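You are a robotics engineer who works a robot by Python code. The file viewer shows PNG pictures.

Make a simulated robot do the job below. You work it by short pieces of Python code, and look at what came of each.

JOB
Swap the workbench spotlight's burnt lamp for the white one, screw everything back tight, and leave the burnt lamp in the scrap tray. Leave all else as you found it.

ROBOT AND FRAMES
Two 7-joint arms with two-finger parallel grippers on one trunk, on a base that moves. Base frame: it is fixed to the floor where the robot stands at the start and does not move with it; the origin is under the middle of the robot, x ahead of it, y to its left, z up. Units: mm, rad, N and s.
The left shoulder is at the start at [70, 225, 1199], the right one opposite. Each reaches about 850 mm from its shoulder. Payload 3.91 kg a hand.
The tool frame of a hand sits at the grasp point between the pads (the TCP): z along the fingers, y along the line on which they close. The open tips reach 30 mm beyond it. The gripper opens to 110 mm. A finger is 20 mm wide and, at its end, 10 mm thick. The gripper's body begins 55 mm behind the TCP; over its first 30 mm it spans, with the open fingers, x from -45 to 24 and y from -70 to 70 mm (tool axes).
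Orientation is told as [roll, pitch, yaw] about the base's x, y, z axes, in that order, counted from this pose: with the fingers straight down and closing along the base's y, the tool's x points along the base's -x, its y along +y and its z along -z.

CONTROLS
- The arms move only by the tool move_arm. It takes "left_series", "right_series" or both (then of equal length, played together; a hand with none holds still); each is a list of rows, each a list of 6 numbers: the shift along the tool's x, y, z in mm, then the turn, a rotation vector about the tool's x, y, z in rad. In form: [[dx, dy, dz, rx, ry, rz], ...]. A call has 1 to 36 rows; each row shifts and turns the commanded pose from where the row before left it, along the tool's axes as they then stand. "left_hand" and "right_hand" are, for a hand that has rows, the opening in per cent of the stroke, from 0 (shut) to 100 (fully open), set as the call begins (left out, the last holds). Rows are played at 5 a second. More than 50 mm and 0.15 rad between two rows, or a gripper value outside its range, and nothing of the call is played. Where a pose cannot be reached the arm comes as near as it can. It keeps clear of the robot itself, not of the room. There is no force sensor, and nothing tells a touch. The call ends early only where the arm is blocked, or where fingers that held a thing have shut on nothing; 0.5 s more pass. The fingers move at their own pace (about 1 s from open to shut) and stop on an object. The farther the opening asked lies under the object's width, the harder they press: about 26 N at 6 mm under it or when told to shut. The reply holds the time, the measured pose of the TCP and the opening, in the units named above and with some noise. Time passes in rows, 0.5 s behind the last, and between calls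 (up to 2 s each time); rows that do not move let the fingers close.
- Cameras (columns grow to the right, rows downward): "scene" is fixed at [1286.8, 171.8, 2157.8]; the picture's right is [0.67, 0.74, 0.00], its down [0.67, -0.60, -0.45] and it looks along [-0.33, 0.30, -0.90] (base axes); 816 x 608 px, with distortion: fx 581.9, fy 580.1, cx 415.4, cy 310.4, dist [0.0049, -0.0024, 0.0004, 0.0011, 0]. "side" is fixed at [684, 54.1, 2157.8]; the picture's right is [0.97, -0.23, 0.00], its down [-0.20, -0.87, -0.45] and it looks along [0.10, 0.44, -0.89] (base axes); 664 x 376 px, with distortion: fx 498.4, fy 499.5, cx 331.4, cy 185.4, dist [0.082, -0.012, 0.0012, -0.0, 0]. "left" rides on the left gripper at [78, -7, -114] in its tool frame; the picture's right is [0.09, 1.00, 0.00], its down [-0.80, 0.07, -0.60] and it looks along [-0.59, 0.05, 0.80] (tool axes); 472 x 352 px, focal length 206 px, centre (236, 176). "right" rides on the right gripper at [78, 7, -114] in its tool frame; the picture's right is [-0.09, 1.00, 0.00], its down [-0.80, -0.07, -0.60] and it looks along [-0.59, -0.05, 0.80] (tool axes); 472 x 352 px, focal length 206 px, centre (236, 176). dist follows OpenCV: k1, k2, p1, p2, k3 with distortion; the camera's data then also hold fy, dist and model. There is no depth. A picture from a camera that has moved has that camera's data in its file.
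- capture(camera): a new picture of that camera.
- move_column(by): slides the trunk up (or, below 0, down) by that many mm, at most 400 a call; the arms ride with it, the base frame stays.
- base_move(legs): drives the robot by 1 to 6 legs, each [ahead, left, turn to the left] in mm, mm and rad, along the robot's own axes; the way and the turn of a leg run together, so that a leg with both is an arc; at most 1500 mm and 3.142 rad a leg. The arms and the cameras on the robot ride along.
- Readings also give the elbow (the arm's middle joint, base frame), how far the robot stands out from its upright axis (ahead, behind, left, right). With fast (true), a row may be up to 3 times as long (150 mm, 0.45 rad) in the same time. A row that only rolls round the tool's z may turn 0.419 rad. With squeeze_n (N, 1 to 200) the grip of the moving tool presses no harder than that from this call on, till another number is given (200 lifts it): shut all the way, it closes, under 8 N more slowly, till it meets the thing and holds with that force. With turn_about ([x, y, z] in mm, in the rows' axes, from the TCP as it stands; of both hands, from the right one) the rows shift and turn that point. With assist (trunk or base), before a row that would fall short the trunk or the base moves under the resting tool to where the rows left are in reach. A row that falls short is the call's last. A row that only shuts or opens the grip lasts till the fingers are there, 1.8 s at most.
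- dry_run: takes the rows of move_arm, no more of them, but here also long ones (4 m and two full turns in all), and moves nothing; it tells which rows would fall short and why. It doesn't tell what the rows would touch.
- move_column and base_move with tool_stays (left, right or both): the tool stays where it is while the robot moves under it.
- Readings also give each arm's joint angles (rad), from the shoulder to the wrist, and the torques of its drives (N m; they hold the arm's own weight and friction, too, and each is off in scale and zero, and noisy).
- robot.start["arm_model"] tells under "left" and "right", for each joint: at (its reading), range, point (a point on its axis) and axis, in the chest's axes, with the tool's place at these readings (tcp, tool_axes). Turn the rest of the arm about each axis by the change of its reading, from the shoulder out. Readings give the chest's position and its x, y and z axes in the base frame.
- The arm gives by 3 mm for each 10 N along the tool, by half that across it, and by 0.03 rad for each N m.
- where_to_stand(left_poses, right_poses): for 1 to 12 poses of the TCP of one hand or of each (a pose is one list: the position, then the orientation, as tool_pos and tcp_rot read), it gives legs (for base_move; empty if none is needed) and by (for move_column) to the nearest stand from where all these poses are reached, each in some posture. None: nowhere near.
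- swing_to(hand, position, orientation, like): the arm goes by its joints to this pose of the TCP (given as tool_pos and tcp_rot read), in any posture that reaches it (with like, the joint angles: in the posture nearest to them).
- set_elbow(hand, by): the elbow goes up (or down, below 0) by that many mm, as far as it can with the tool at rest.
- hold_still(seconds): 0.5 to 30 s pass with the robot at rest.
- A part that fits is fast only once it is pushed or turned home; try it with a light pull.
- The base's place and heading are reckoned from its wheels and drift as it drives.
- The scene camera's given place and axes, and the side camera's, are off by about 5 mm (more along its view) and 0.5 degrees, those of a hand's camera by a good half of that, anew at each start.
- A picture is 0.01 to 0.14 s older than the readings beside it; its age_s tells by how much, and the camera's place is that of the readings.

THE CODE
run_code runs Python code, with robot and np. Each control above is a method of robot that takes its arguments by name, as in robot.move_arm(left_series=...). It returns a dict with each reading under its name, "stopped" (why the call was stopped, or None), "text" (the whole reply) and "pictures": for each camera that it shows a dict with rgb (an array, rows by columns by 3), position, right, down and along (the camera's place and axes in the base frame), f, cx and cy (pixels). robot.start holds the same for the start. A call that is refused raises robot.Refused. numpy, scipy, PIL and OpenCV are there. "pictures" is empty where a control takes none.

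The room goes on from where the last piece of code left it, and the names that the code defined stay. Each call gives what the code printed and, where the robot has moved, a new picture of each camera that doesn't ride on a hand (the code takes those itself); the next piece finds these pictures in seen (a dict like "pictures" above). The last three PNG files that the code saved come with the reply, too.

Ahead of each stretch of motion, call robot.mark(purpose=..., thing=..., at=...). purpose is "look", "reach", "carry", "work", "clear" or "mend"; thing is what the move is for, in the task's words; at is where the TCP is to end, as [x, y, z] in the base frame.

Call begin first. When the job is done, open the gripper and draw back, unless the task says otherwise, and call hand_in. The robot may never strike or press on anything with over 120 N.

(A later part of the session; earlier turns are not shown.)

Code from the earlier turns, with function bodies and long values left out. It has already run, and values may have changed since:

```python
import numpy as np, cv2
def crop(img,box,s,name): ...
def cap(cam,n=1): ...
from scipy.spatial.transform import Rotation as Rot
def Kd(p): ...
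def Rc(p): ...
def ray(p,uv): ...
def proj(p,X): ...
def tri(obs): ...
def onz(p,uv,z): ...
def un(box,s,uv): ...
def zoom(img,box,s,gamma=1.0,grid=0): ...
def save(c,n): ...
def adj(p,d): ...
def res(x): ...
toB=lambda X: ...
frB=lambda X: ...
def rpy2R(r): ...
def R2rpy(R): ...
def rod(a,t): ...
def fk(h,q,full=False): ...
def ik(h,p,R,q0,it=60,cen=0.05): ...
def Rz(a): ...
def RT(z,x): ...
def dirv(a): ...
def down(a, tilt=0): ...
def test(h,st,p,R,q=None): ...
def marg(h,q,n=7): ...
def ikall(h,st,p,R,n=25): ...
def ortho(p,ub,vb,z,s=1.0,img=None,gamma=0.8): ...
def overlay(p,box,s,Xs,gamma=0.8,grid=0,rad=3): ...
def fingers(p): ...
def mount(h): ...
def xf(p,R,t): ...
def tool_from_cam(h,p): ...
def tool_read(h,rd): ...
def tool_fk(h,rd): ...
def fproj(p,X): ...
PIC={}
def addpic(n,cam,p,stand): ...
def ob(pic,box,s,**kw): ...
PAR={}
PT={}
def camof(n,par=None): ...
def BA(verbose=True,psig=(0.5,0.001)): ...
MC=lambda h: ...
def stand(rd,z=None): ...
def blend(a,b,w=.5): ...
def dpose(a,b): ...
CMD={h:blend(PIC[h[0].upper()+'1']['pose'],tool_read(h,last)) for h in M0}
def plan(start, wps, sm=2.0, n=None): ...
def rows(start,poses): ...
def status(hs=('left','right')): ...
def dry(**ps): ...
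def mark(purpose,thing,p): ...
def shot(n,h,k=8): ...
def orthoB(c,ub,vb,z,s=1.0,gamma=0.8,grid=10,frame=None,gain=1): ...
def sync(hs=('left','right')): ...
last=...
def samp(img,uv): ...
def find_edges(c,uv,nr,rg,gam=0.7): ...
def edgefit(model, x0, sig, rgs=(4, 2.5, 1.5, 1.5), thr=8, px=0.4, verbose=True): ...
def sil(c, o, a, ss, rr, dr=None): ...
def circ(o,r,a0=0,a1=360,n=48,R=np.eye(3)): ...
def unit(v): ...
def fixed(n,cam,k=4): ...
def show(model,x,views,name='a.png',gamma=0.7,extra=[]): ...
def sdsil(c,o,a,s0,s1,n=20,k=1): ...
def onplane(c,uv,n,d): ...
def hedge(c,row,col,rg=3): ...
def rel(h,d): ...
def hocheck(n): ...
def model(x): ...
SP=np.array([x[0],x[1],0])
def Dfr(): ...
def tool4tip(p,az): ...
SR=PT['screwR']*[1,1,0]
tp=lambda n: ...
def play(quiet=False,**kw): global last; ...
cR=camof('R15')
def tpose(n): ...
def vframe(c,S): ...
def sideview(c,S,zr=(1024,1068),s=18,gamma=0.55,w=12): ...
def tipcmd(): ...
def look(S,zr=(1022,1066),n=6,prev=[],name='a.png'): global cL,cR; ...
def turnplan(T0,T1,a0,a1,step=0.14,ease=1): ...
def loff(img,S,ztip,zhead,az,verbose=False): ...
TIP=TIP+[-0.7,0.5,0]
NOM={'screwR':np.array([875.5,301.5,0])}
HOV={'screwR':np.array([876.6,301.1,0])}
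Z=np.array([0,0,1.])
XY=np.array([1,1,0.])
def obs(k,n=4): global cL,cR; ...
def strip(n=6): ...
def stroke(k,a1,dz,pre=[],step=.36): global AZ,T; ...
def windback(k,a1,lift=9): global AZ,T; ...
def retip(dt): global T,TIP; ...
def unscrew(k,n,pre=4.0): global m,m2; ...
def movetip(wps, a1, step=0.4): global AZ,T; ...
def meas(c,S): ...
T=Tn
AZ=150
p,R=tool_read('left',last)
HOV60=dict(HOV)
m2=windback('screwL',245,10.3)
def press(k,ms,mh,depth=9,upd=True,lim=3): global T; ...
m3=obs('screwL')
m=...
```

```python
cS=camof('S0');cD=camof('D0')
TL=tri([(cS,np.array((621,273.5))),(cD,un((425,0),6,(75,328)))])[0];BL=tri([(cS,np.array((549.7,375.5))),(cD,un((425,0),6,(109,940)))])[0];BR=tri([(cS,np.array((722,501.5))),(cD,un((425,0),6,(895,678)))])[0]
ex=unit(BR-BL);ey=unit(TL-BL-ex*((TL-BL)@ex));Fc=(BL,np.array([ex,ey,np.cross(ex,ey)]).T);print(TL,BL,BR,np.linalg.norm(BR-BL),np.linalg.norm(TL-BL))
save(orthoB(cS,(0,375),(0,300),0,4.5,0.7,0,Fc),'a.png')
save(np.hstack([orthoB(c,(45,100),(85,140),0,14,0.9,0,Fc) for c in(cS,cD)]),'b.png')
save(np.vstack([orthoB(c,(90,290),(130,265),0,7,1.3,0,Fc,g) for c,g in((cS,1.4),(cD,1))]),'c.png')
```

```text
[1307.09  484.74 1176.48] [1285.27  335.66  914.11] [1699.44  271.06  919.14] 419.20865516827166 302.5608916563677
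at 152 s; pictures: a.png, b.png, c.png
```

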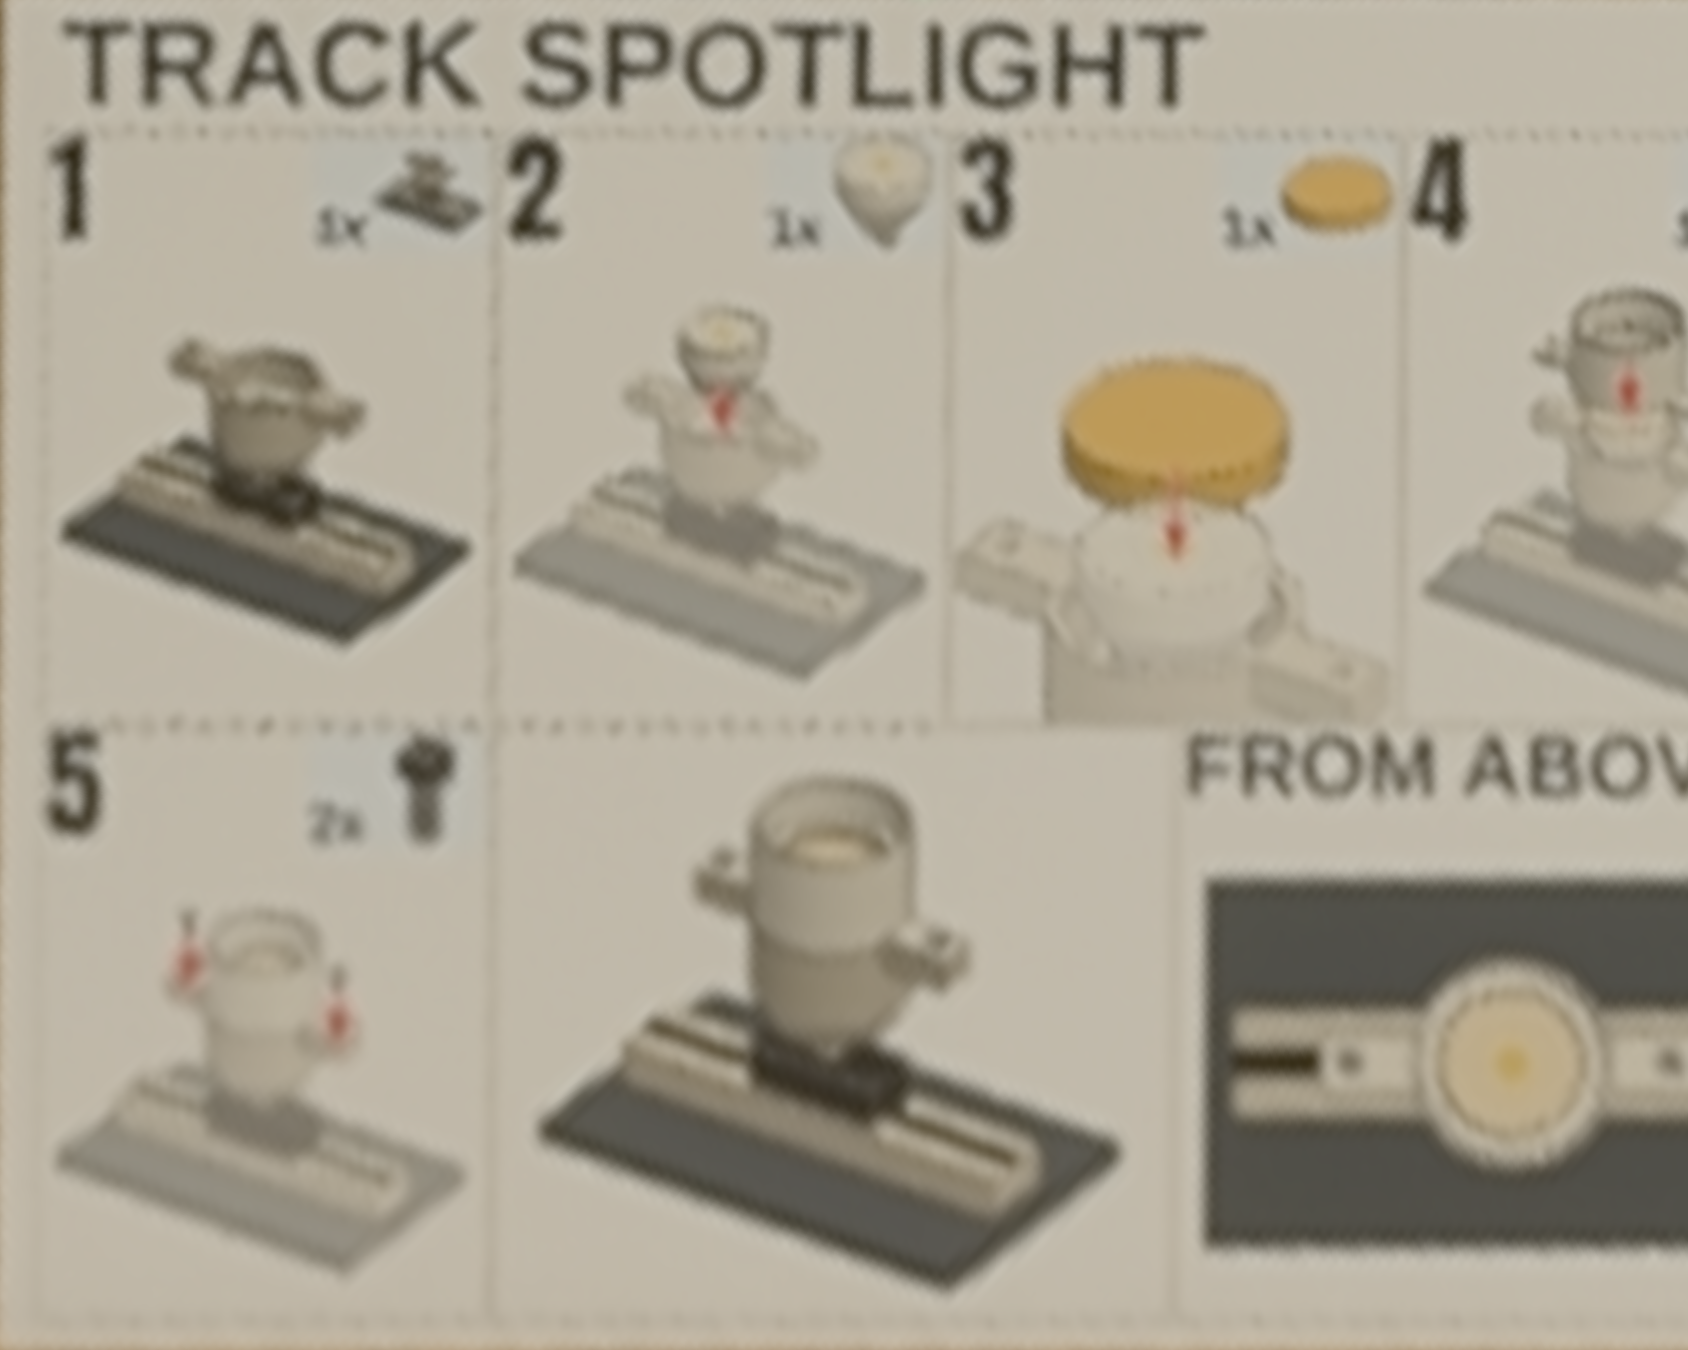

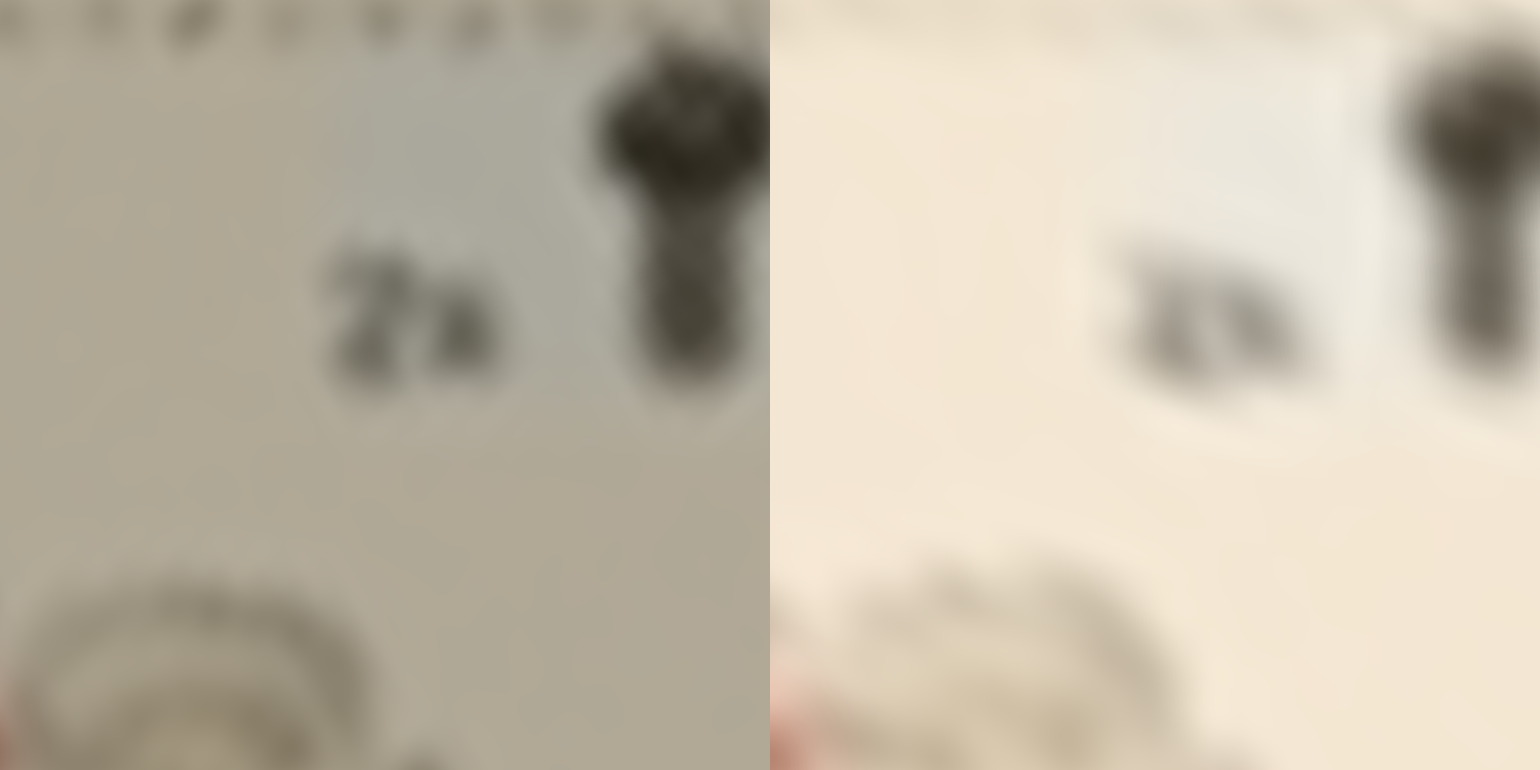

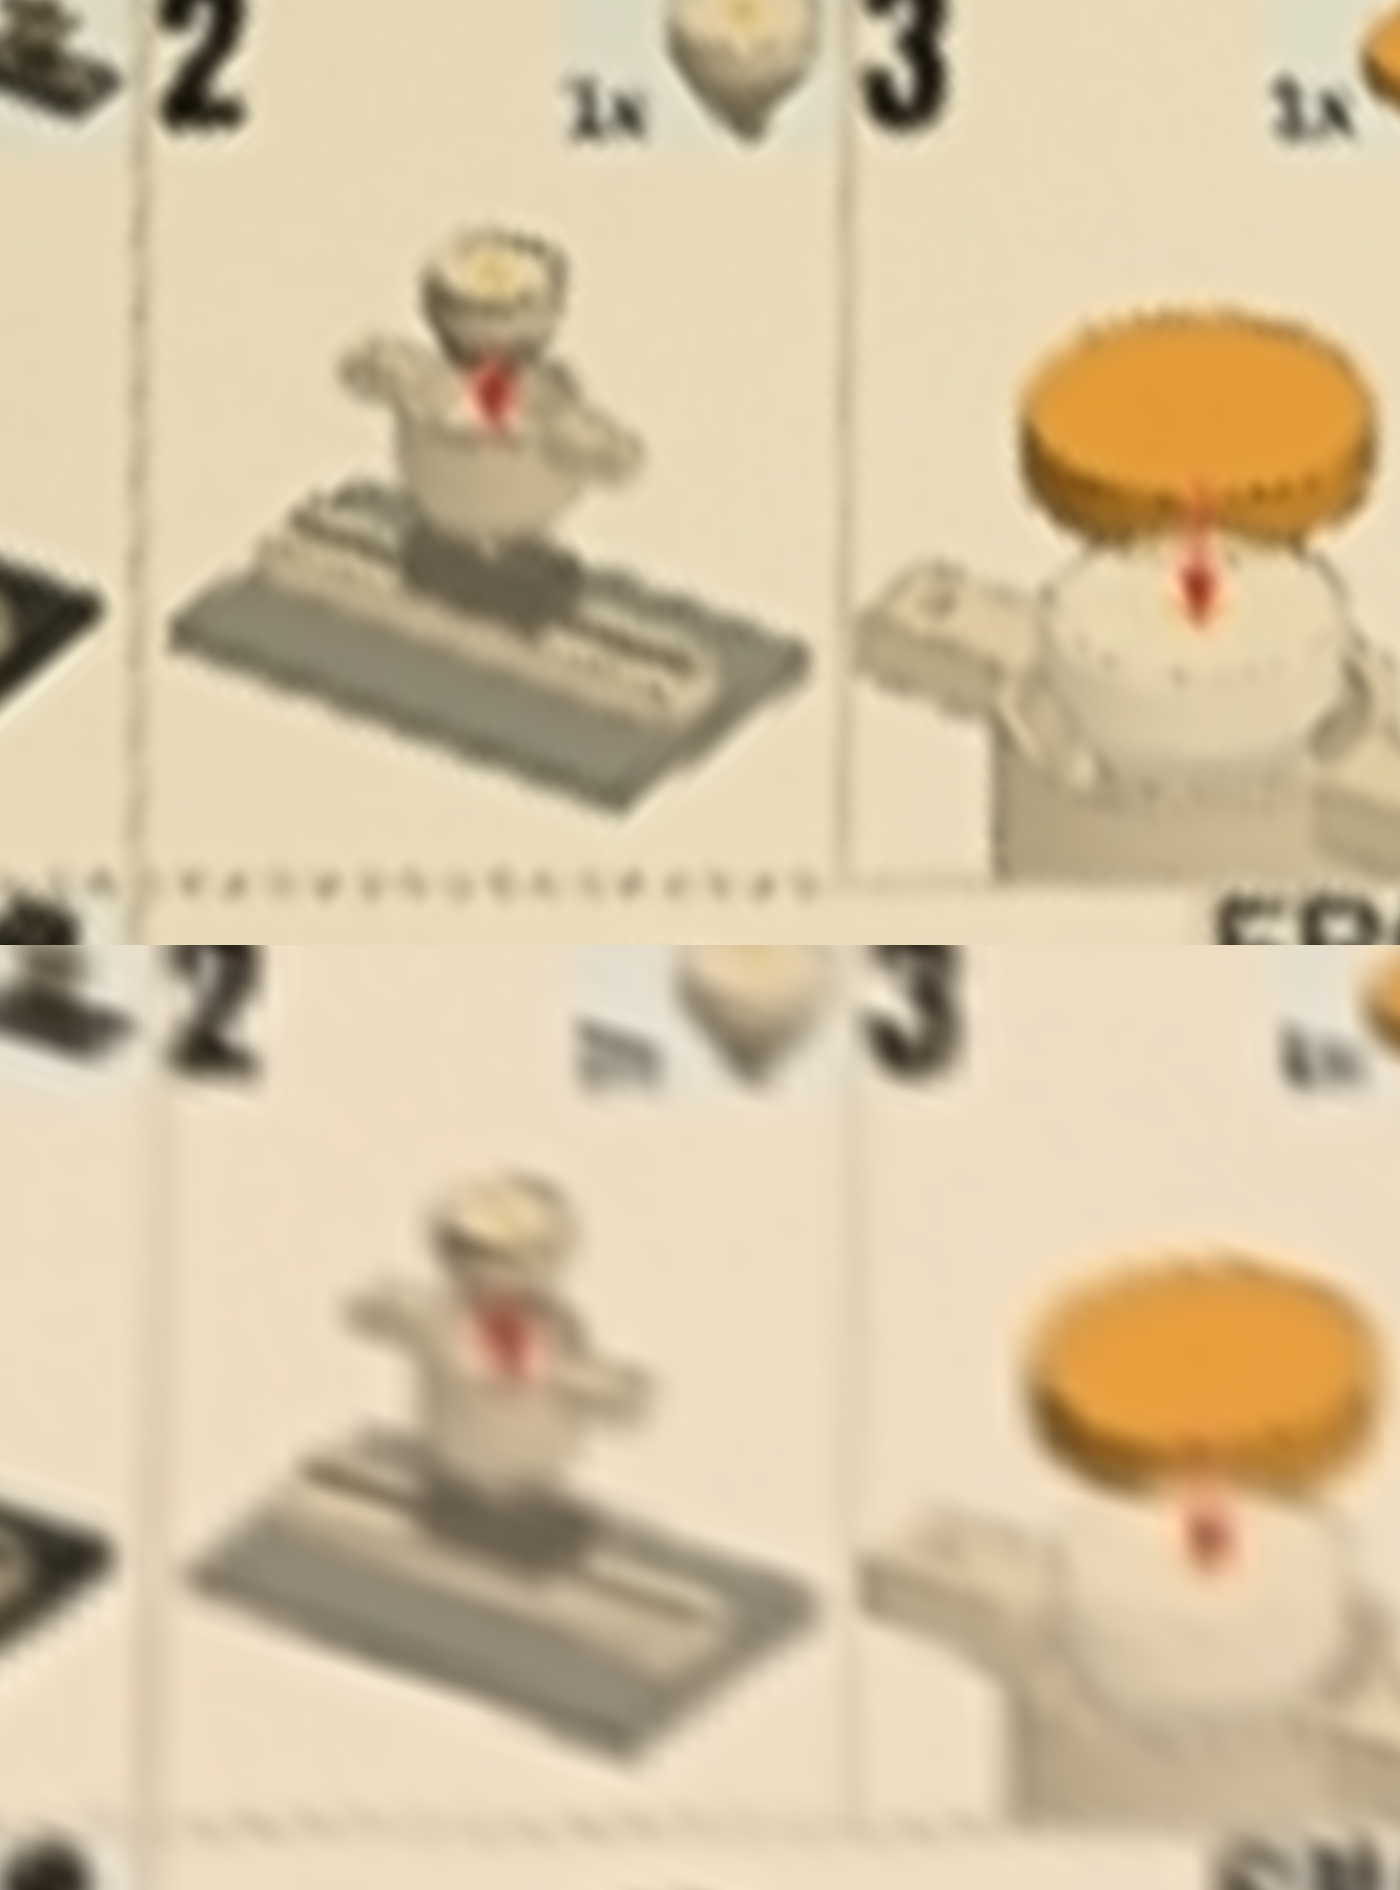

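```python
HOLD=CMD['right']
plL=plan(CMD['left'],[tool4tip(T+Z*14,AZ)+(6,),tool4tip(T+[-15,0,50],AZ)+(20,),tool4tip((510,290,1085),AZ)])
dry(left=plL)
RSR=down(-18);pSR=SR-RSR[:,0]*3+Z*(1032+30)
b=(HOLD[0]-62*HOLD[1][:,2]+Z*2,HOLD[1])
for w in [[((885,235,1075),down(305,-68)),((885,290,1112),down(330,-22))],[((905,235,1060),down(305,-68)),((900,295,1100),down(330,-22))]]:
    plR=plan(CMD['right'],[b+(20,)]+w+[(pSR+Z*28,RSR)]);dry(right=plR)
for hk in('holeR','holeL'):
    pl=[plR[i] for i in range(2,len(plR),3)]+plan(plR[-1],[(PT[hk]*XY+Z*1040,RSR),(PT[hk]*XY+Z*958,RSR)]);dry(right=pl)
    for zc in(1300,1250,1200): print(zc,*test('right',stand(last,zc),PT[hk]*XY+Z*958,RSR,[1.6,.7,-2,.6,-1.3,.3,-2.8]))
```

```text
dry 13 left hand would fall short: row 12, 13 (row 12: joint 1, 5 at its end (1 is at the shoulder); short by 3.0 mm and 0.0 rad; another posture of the arm reaches the last pose; with assist the robot looks for a place from which the rows are in reach)
dry 19 every row is in reach
dry 19 every row is in reach
dry 19 every row is in reach
1300 [ 1.65  0.42 -2.46  0.65 -1.02  0.7  -2.76] 0.0 [1076.  131. 1306.]
1250 [ 1.77  0.44 -2.48  0.72 -1.1   0.72 -2.78] 0.0 [1080.  124. 1289.]
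1200 [ 1.88  0.43 -2.54  0.76 -1.15  0.79 -2.8 ] 0.0 [1076.  120. 1269.]
dry 18 every row is in reach
1300 [ 1.67  0.47 -2.33  0.8  -1.09  0.54 -2.73] 0.0 [1086.  121. 1315.]
1250 [ 1.79  0.49 -2.35  0.87 -1.15  0.58 -2.74] 0.0 [1089.  114. 1296.]
1200 [ 1.91  0.48 -2.41  0.9  -1.21  0.65 -2.75] 0.0 [1085.  109. 1277.]
at 152 s; pictures: scene, side
```

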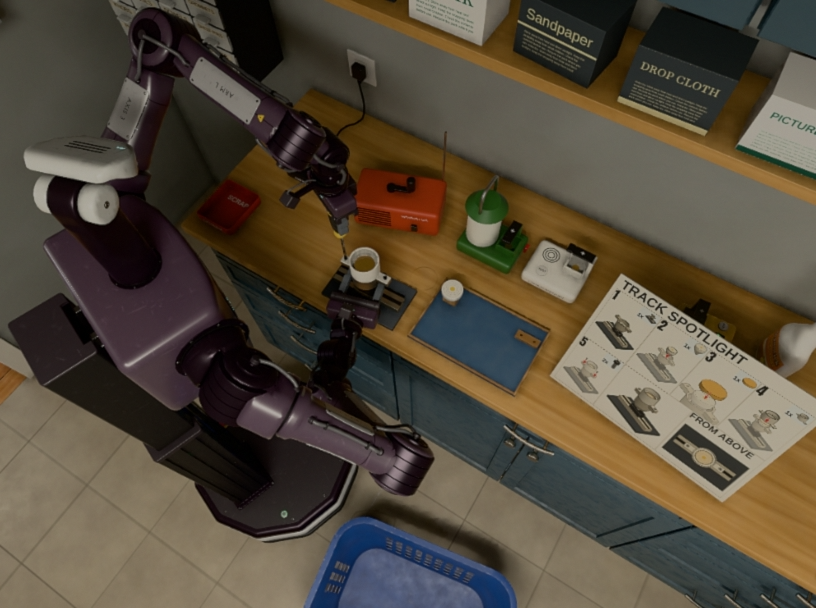

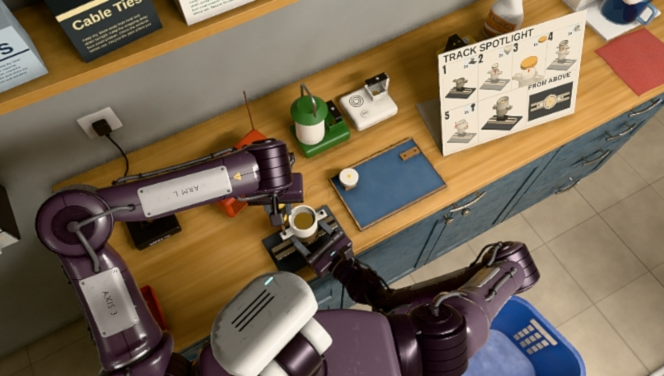

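```python
def boxpts(x,y,z,d=5):
    g=np.stack(np.meshgrid(*[np.linspace(a,b,max(2,int(abs(b-a)/d)+1)) for a,b in(x,y,z)]),-1).reshape(-1,3);return g
def grippts(gap):
    g=gap/2;P=[boxpts((-24,24),(-72,72),(-100,-55),12),boxpts((-45,0),(-32,32),(-100,-55),12),boxpts((55,100),(-25,25),(-140,-100),12),boxpts((-42,42),(-42,42),(-230,-100),20)]
    for s in(1,-1): P+=[boxpts((-10,10),(s*g,s*(g+10)),(8,30)),boxpts((-11,11),(s*g,s*(g+15)),(-55,8))]
    return np.vstack(P)
def sdcyl(P,c,r,z0,z1):
    a=np.linalg.norm(P[:,:2]-c[:2],axis=1)-r;b=np.maximum(z0-P[:,2],P[:,2]-z1);return np.minimum(np.maximum(a,b),0)+np.hypot(np.maximum(a,0),np.maximum(b,0))
def sdbox(P,c,h,R=np.eye(3)):
    q=np.abs((P-c)@R)-h;return np.linalg.norm(np.maximum(q,0),axis=1)+np.minimum(q.max(1),0)
OBST={'body':lambda P:sdcyl(P,SP,33,960,1027),'hood':lambda P:sdcyl(P,SP,33,1027,1069),'ears':lambda P:sdbox(P,SP+Z*1023.5,[61.5,9.5,7.5],Rz(2)),
'track':lambda P:sdbox(P,SP+Z*935,[88,18,15],Rz(2)),'plate':lambda P:sdbox(P,SP+Z*915,[100,60,5],Rz(2)),'lamp':lambda P:sdcyl(P,PT['lamp'],24,915,974),
'card':lambda P:sdbox(P,BL+210*ex+152*ey,[212,154,3],Fc[1]),'lantern':lambda P:sdcyl(P,np.array([982,568]),50,910,1150),'radio':lambda P:sdbox(P,np.array([775,545,975]),[100,55,65],Rz(20)),
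'bench':lambda P:sdbox(P,np.array([1200,500,860]),[910,290,52])}
def clear(pl,gap,extra=None,skip=()):
    G_=grippts(gap)
    if extra is not None: G_=np.vstack([G_,extra])
    o={}
    for i,(p,R) in enumerate(pl):
        P=G_@R.T+p
        for k,f in OBST.items():
            if k in skip: continue
            d=f(P).min()
            if k not in o or d<o[k][0]: o[k]=(round(float(d),1),i)
    print('clear',{k:v for k,v in o.items() if v[0]<40});return min(v[0] for v in o.values())
Rp=Rot.from_rotvec([0,np.radians(-14),0]).as_matrix()@tool4tip(T,AZ-10)[1];PARK=(np.array([560,320,1075])-Rp@TIP,Rp)
plL=plan(CMD['left'],[tool4tip(T+Z*14,AZ)+(6,),tool4tip(T+[-15,0,45],AZ)+(20,),PARK])
plR1=[HOLD]*3+plan(HOLD,[(HOLD[0]-68*HOLD[1][:,2]+Z*2,HOLD[1],20),((905,225,1060),down(305,-68))])
plR2=plan(plR1[-1],[((900,295,1105),down(330,-22)),(pSR+Z*28,RSR)])
clear(plR1,86);clear(plR2[:5],86);clear(plR2,16)
d=dry(left=plL,right=plR1)
if 'every row' in d['text']:
    mark('clear','screwdriver and spotlight body',plL[-1][0])
    play(left=plL,right=plR1,right_gap=86)
    c=shot('R30','right',8)
    mark('reach','right screw',pSR)
    play(right=plR2,right_gap=15)
    c=shot('R31','right',12)
    save(overlay(c,(130,0,350,215),6,[PT[k] for k in PT]+[circ(SP+Z*1068.75,33)],grid=10),'a.png')
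```

```text
clear {'body': (10.0, 0), 'hood': (20.6, 0), 'ears': (6.0, 4), 'track': (37.3, 2), 'plate': (35.5, 0)}
clear {'hood': (24.2, 4)}
clear {'body': (34.1, 11), 'hood': (8.6, 11), 'ears': (29.0, 11)}
dry 12 every row is in reach
left cmd [ 521.82  319.96 1227.81] read-cmd [ 0.71 -1.97  1.29 -4.74  2.15  0.55] gap 28.9 
   q [ 2.9   1.19 -2.31  2.29 -1.46  0.72  2.33] tau [ 5.21 -5.23  7.69 -3.11  0.63 -0.06 -0.01] elbow [ 205.  179. 1418.] chest z 1299.6
right cmd [ 905.  225. 1060.] read-cmd [-1.21 -2.22  1.2   2.78  5.09 -5.55] gap 86.0 
   q [ 1.26  1.67 -1.95  2.43  0.04  0.08 -2.13] tau [ 3.13  3.8   3.76  4.76  1.91  0.23 -0.13] elbow [1155. -208. 1296.] chest z 1299.6
   [' [5.236, -0.524]', ' [5.061, -0.873]']
R30 cam-cmd [-1.14 -1.44  0.47  3.9   5.74 -4.14] read-cmd [-1.21 -2.22  1.2   2.78  5.09 -5.55]
right cmd [ 877.52  300.61 1090.  ] read-cmd [-3.36 -1.47 -1.    3.16  0.02 -1.82] gap 14.7 
   q [ 2.02  0.49 -1.93  1.89 -1.32  0.33 -1.79] tau [11.35  0.95  4.99 -4.37 -0.17 -0.23 -0.11] elbow [1075.   95. 1413.] chest z 1299.2
   [' [4.712, -1.222]']
R31 cam-cmd [-3.44 -1.26 -2.13  0.39 -1.15 -4.79] read-cmd [-3.36 -1.47 -1.    3.16  0.02 -1.82]
at 158 s; pictures: scene, side, a.png
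```

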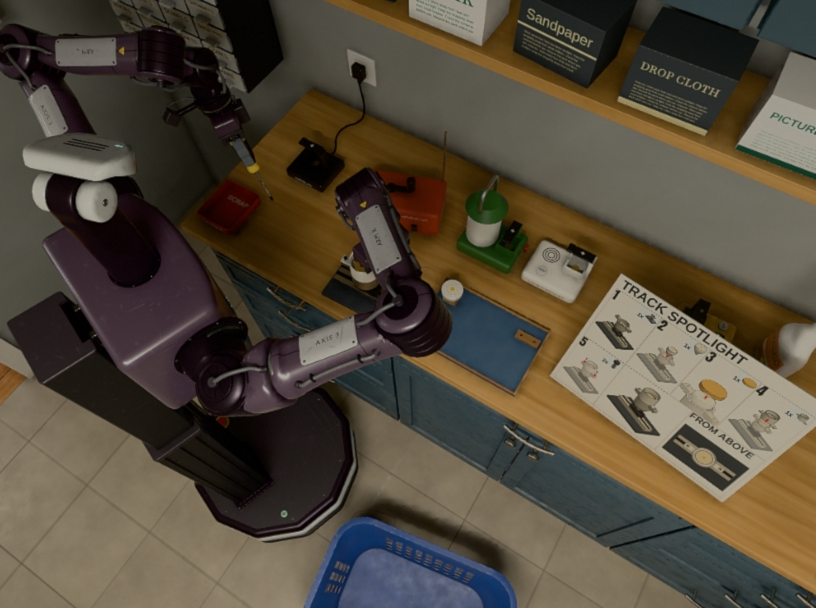

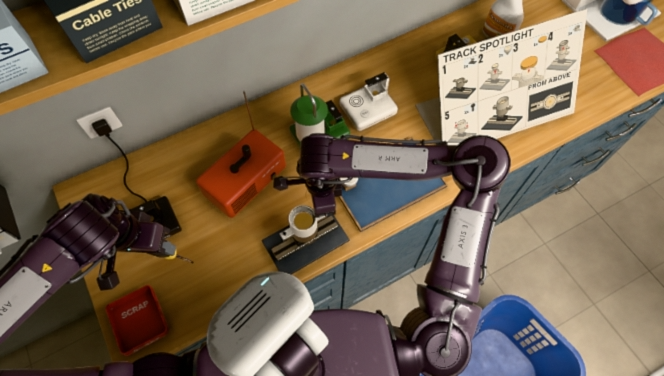

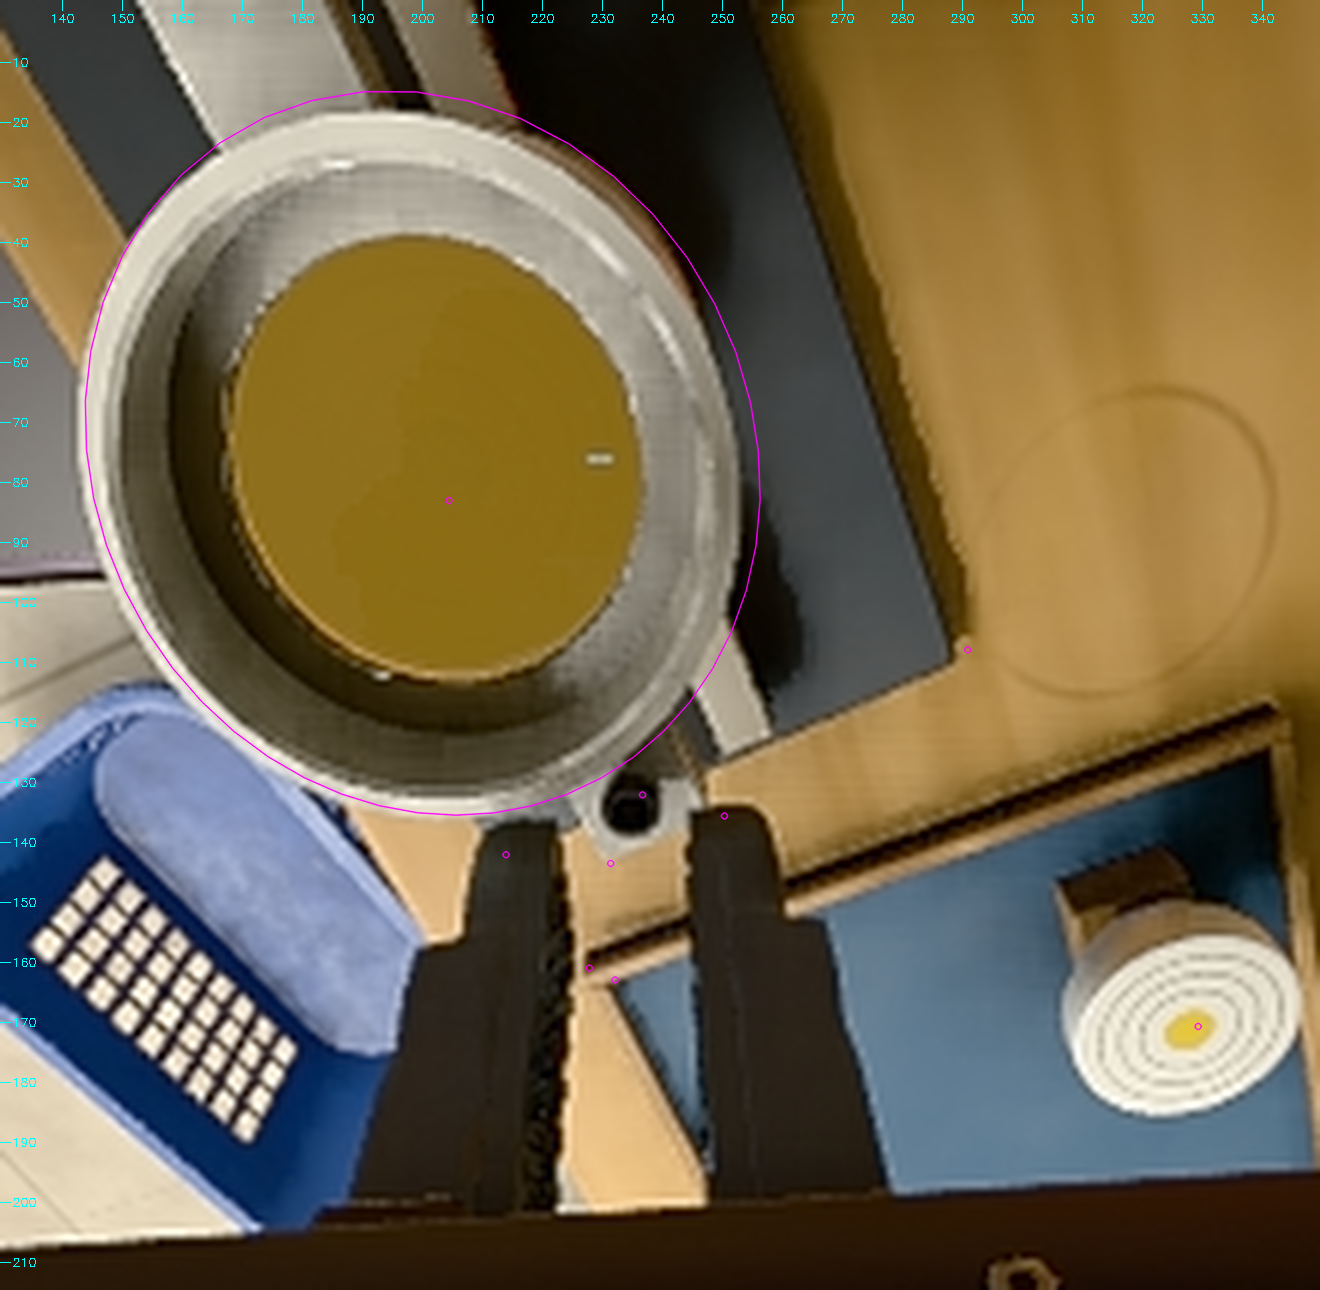

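```python
ob('R31',(130,0),6,lamp=(1189,1030),plateBR=(954,660),trayFLi=(611,985),trayBLi=(1268,749),earRF=(613,857))
BA(False,psig=(0.9,0.0013));print({k:PAR[k]*[1,1,1,1e3,1e3,1e3] for k in('mleft','mright','poseR31','poseR15','poseR2','poseR13')})
def rimfit(n,a0=0,a1=360,r=33,z=1068.75):
    c=camof(n);md=lambda x:[(c,circ(x[:3],r,a0,a1,60))];print(n,end=' ');return edgefit(md,[SP[0],SP[1],z],[4,4,5],rgs=(4,2,1.2,1.2)),md,c
vs=[]
for n,a,box in [('R31',(-25,150),(135,5,265,145)),('R2',(-60,140),(185,0,305,140)),('R1',(-60,120),(70,60,170,160)),('L13',(0,360),(240,20,320,120))]:
    x,md,c=rimfit(n,*a);vs.append(overlay(c,box,4,[circ(x,33),circ(SP+Z*1068.75,33)[::4][:1]]))
x,md,c=rimfit('R31',-160,150)
save(np.hstack([np.pad(i,((0,560-i.shape[0]),(0,4),(0,0))) for i in vs]),'a.png')
c=camof('R30');save(overlay(c,(100,0,472,215),5,[PT[k] for k in PT]+[circ(SP+Z*1068.75,33)],grid=10),'b.png')
```

```text
{'mleft': array([ 2.63,  0.98,  0.71,  4.59, -3.52,  0.98]), 'mright': array([-0.74,  0.34,  2.25, -1.04, -2.02, -6.33]), 'poseR31': array([-0.61,  0.68,  0.73,  0.75,  0.96,  1.2 ]), 'poseR15': array([ 0.4 , -0.67, -0.65,  0.03,  0.35, -0.13]), 'poseR2': array([ 0.06,  0.12,  0.7 ,  0.05, -0.69, -1.01]), 'poseR13': array([ 0.39, -0.58, -0.06, -0.13, -0.06,  0.03])}
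R31 fit [ 822.83  298.12 1067.51] sd [0.09 0.05 0.36] mad px 0.12
R2 fit [ 822.96  299.38 1069.35] sd [0.16 0.16 0.38] mad px 0.1
R1 fit [ 823.34  299.15 1068.18] sd [0.75 0.19 0.84] mad px 0.1
L13 fit [ 822.97  299.53 1070.42] sd [0.1  0.15 0.61] mad px 0.1
R31 fit [ 821.75  298.54 1064.23] sd [0.09 0.1  0.25] mad px 0.32
at 158 s; pictures: a.png, b.png
```

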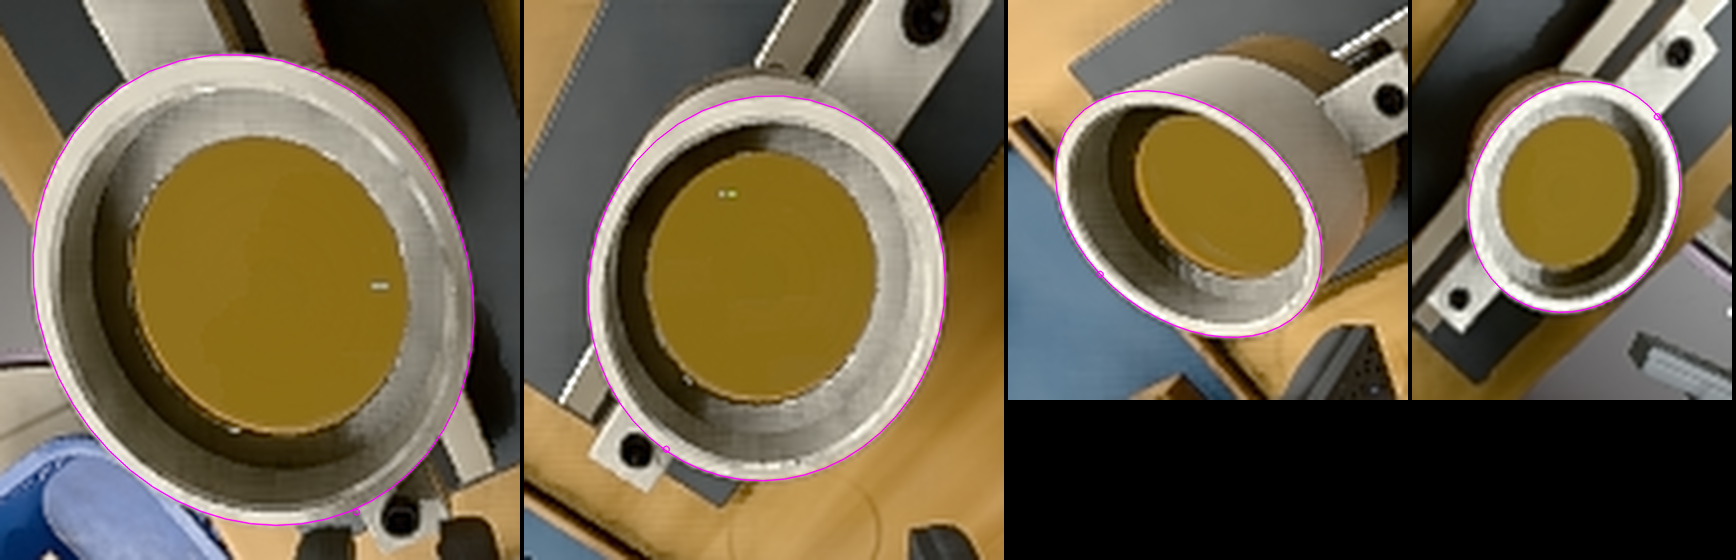

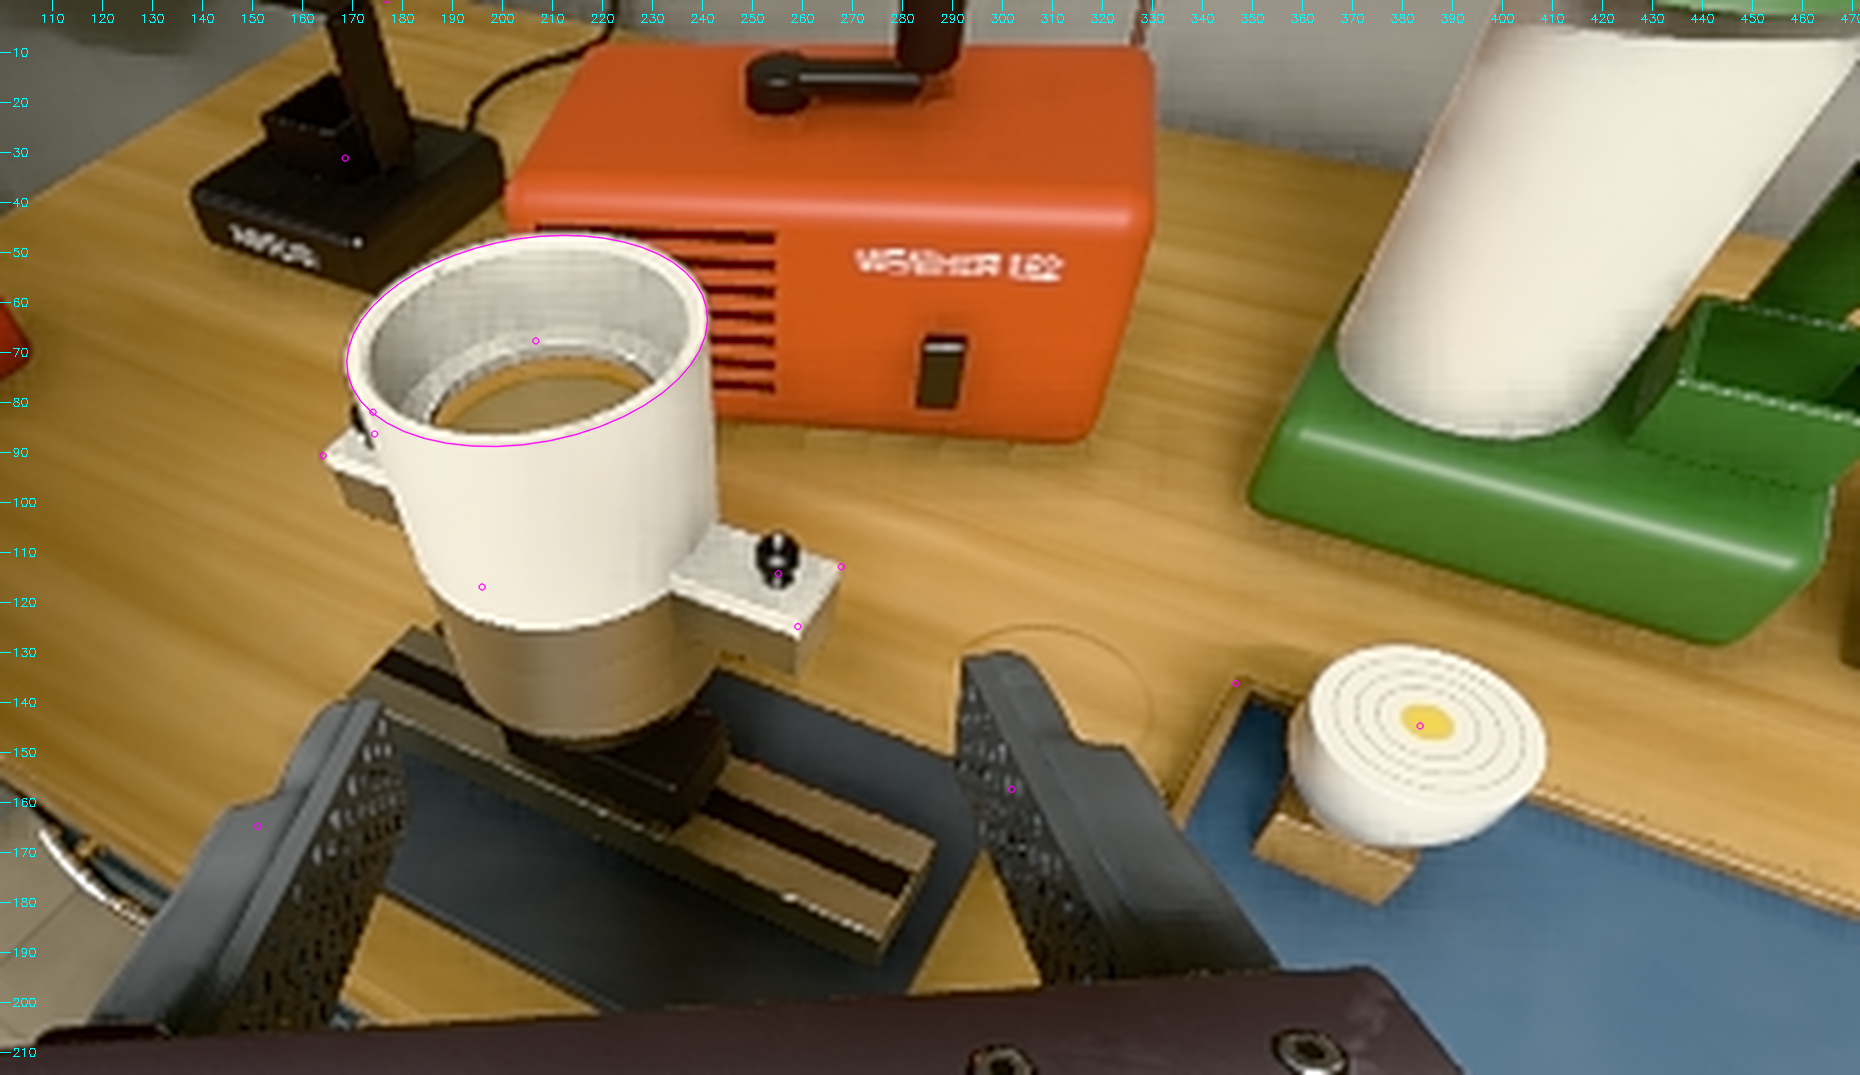

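```python
c=shot('R32','right',12)
a,b=PIC['R31']['p']['avg'],PIC['R32']['p']['avg'];print(np.abs(a-b).mean(),PIC['R31']['p']['age_s'],PIC['R32']['p']['age_s'])
x,md,c=rimfit('R32',-160,150);x,md,c=rimfit('R32',-25,150)
save(np.hstack([overlay(c,(130,0,350,215),4,[circ(x,33)]),zoom(128+2*(b-a),(130,0,350,215),4)]),'a.png')
```

```text
R32 cam-cmd [-3.44 -1.26 -2.13  0.39 -1.15 -4.79] read-cmd [-3.36 -1.47 -1.    3.16  0.02 -1.82]
2.5941932 0.129 0.129
R32 fit [ 822.35  298.32 1064.09] sd [0.12 0.13 0.29] mad px 0.42
R32 fit [ 823.45  297.48 1066.79] sd [0.09 0.05 0.36] mad px 0.12
at 158 s; pictures: a.png
```

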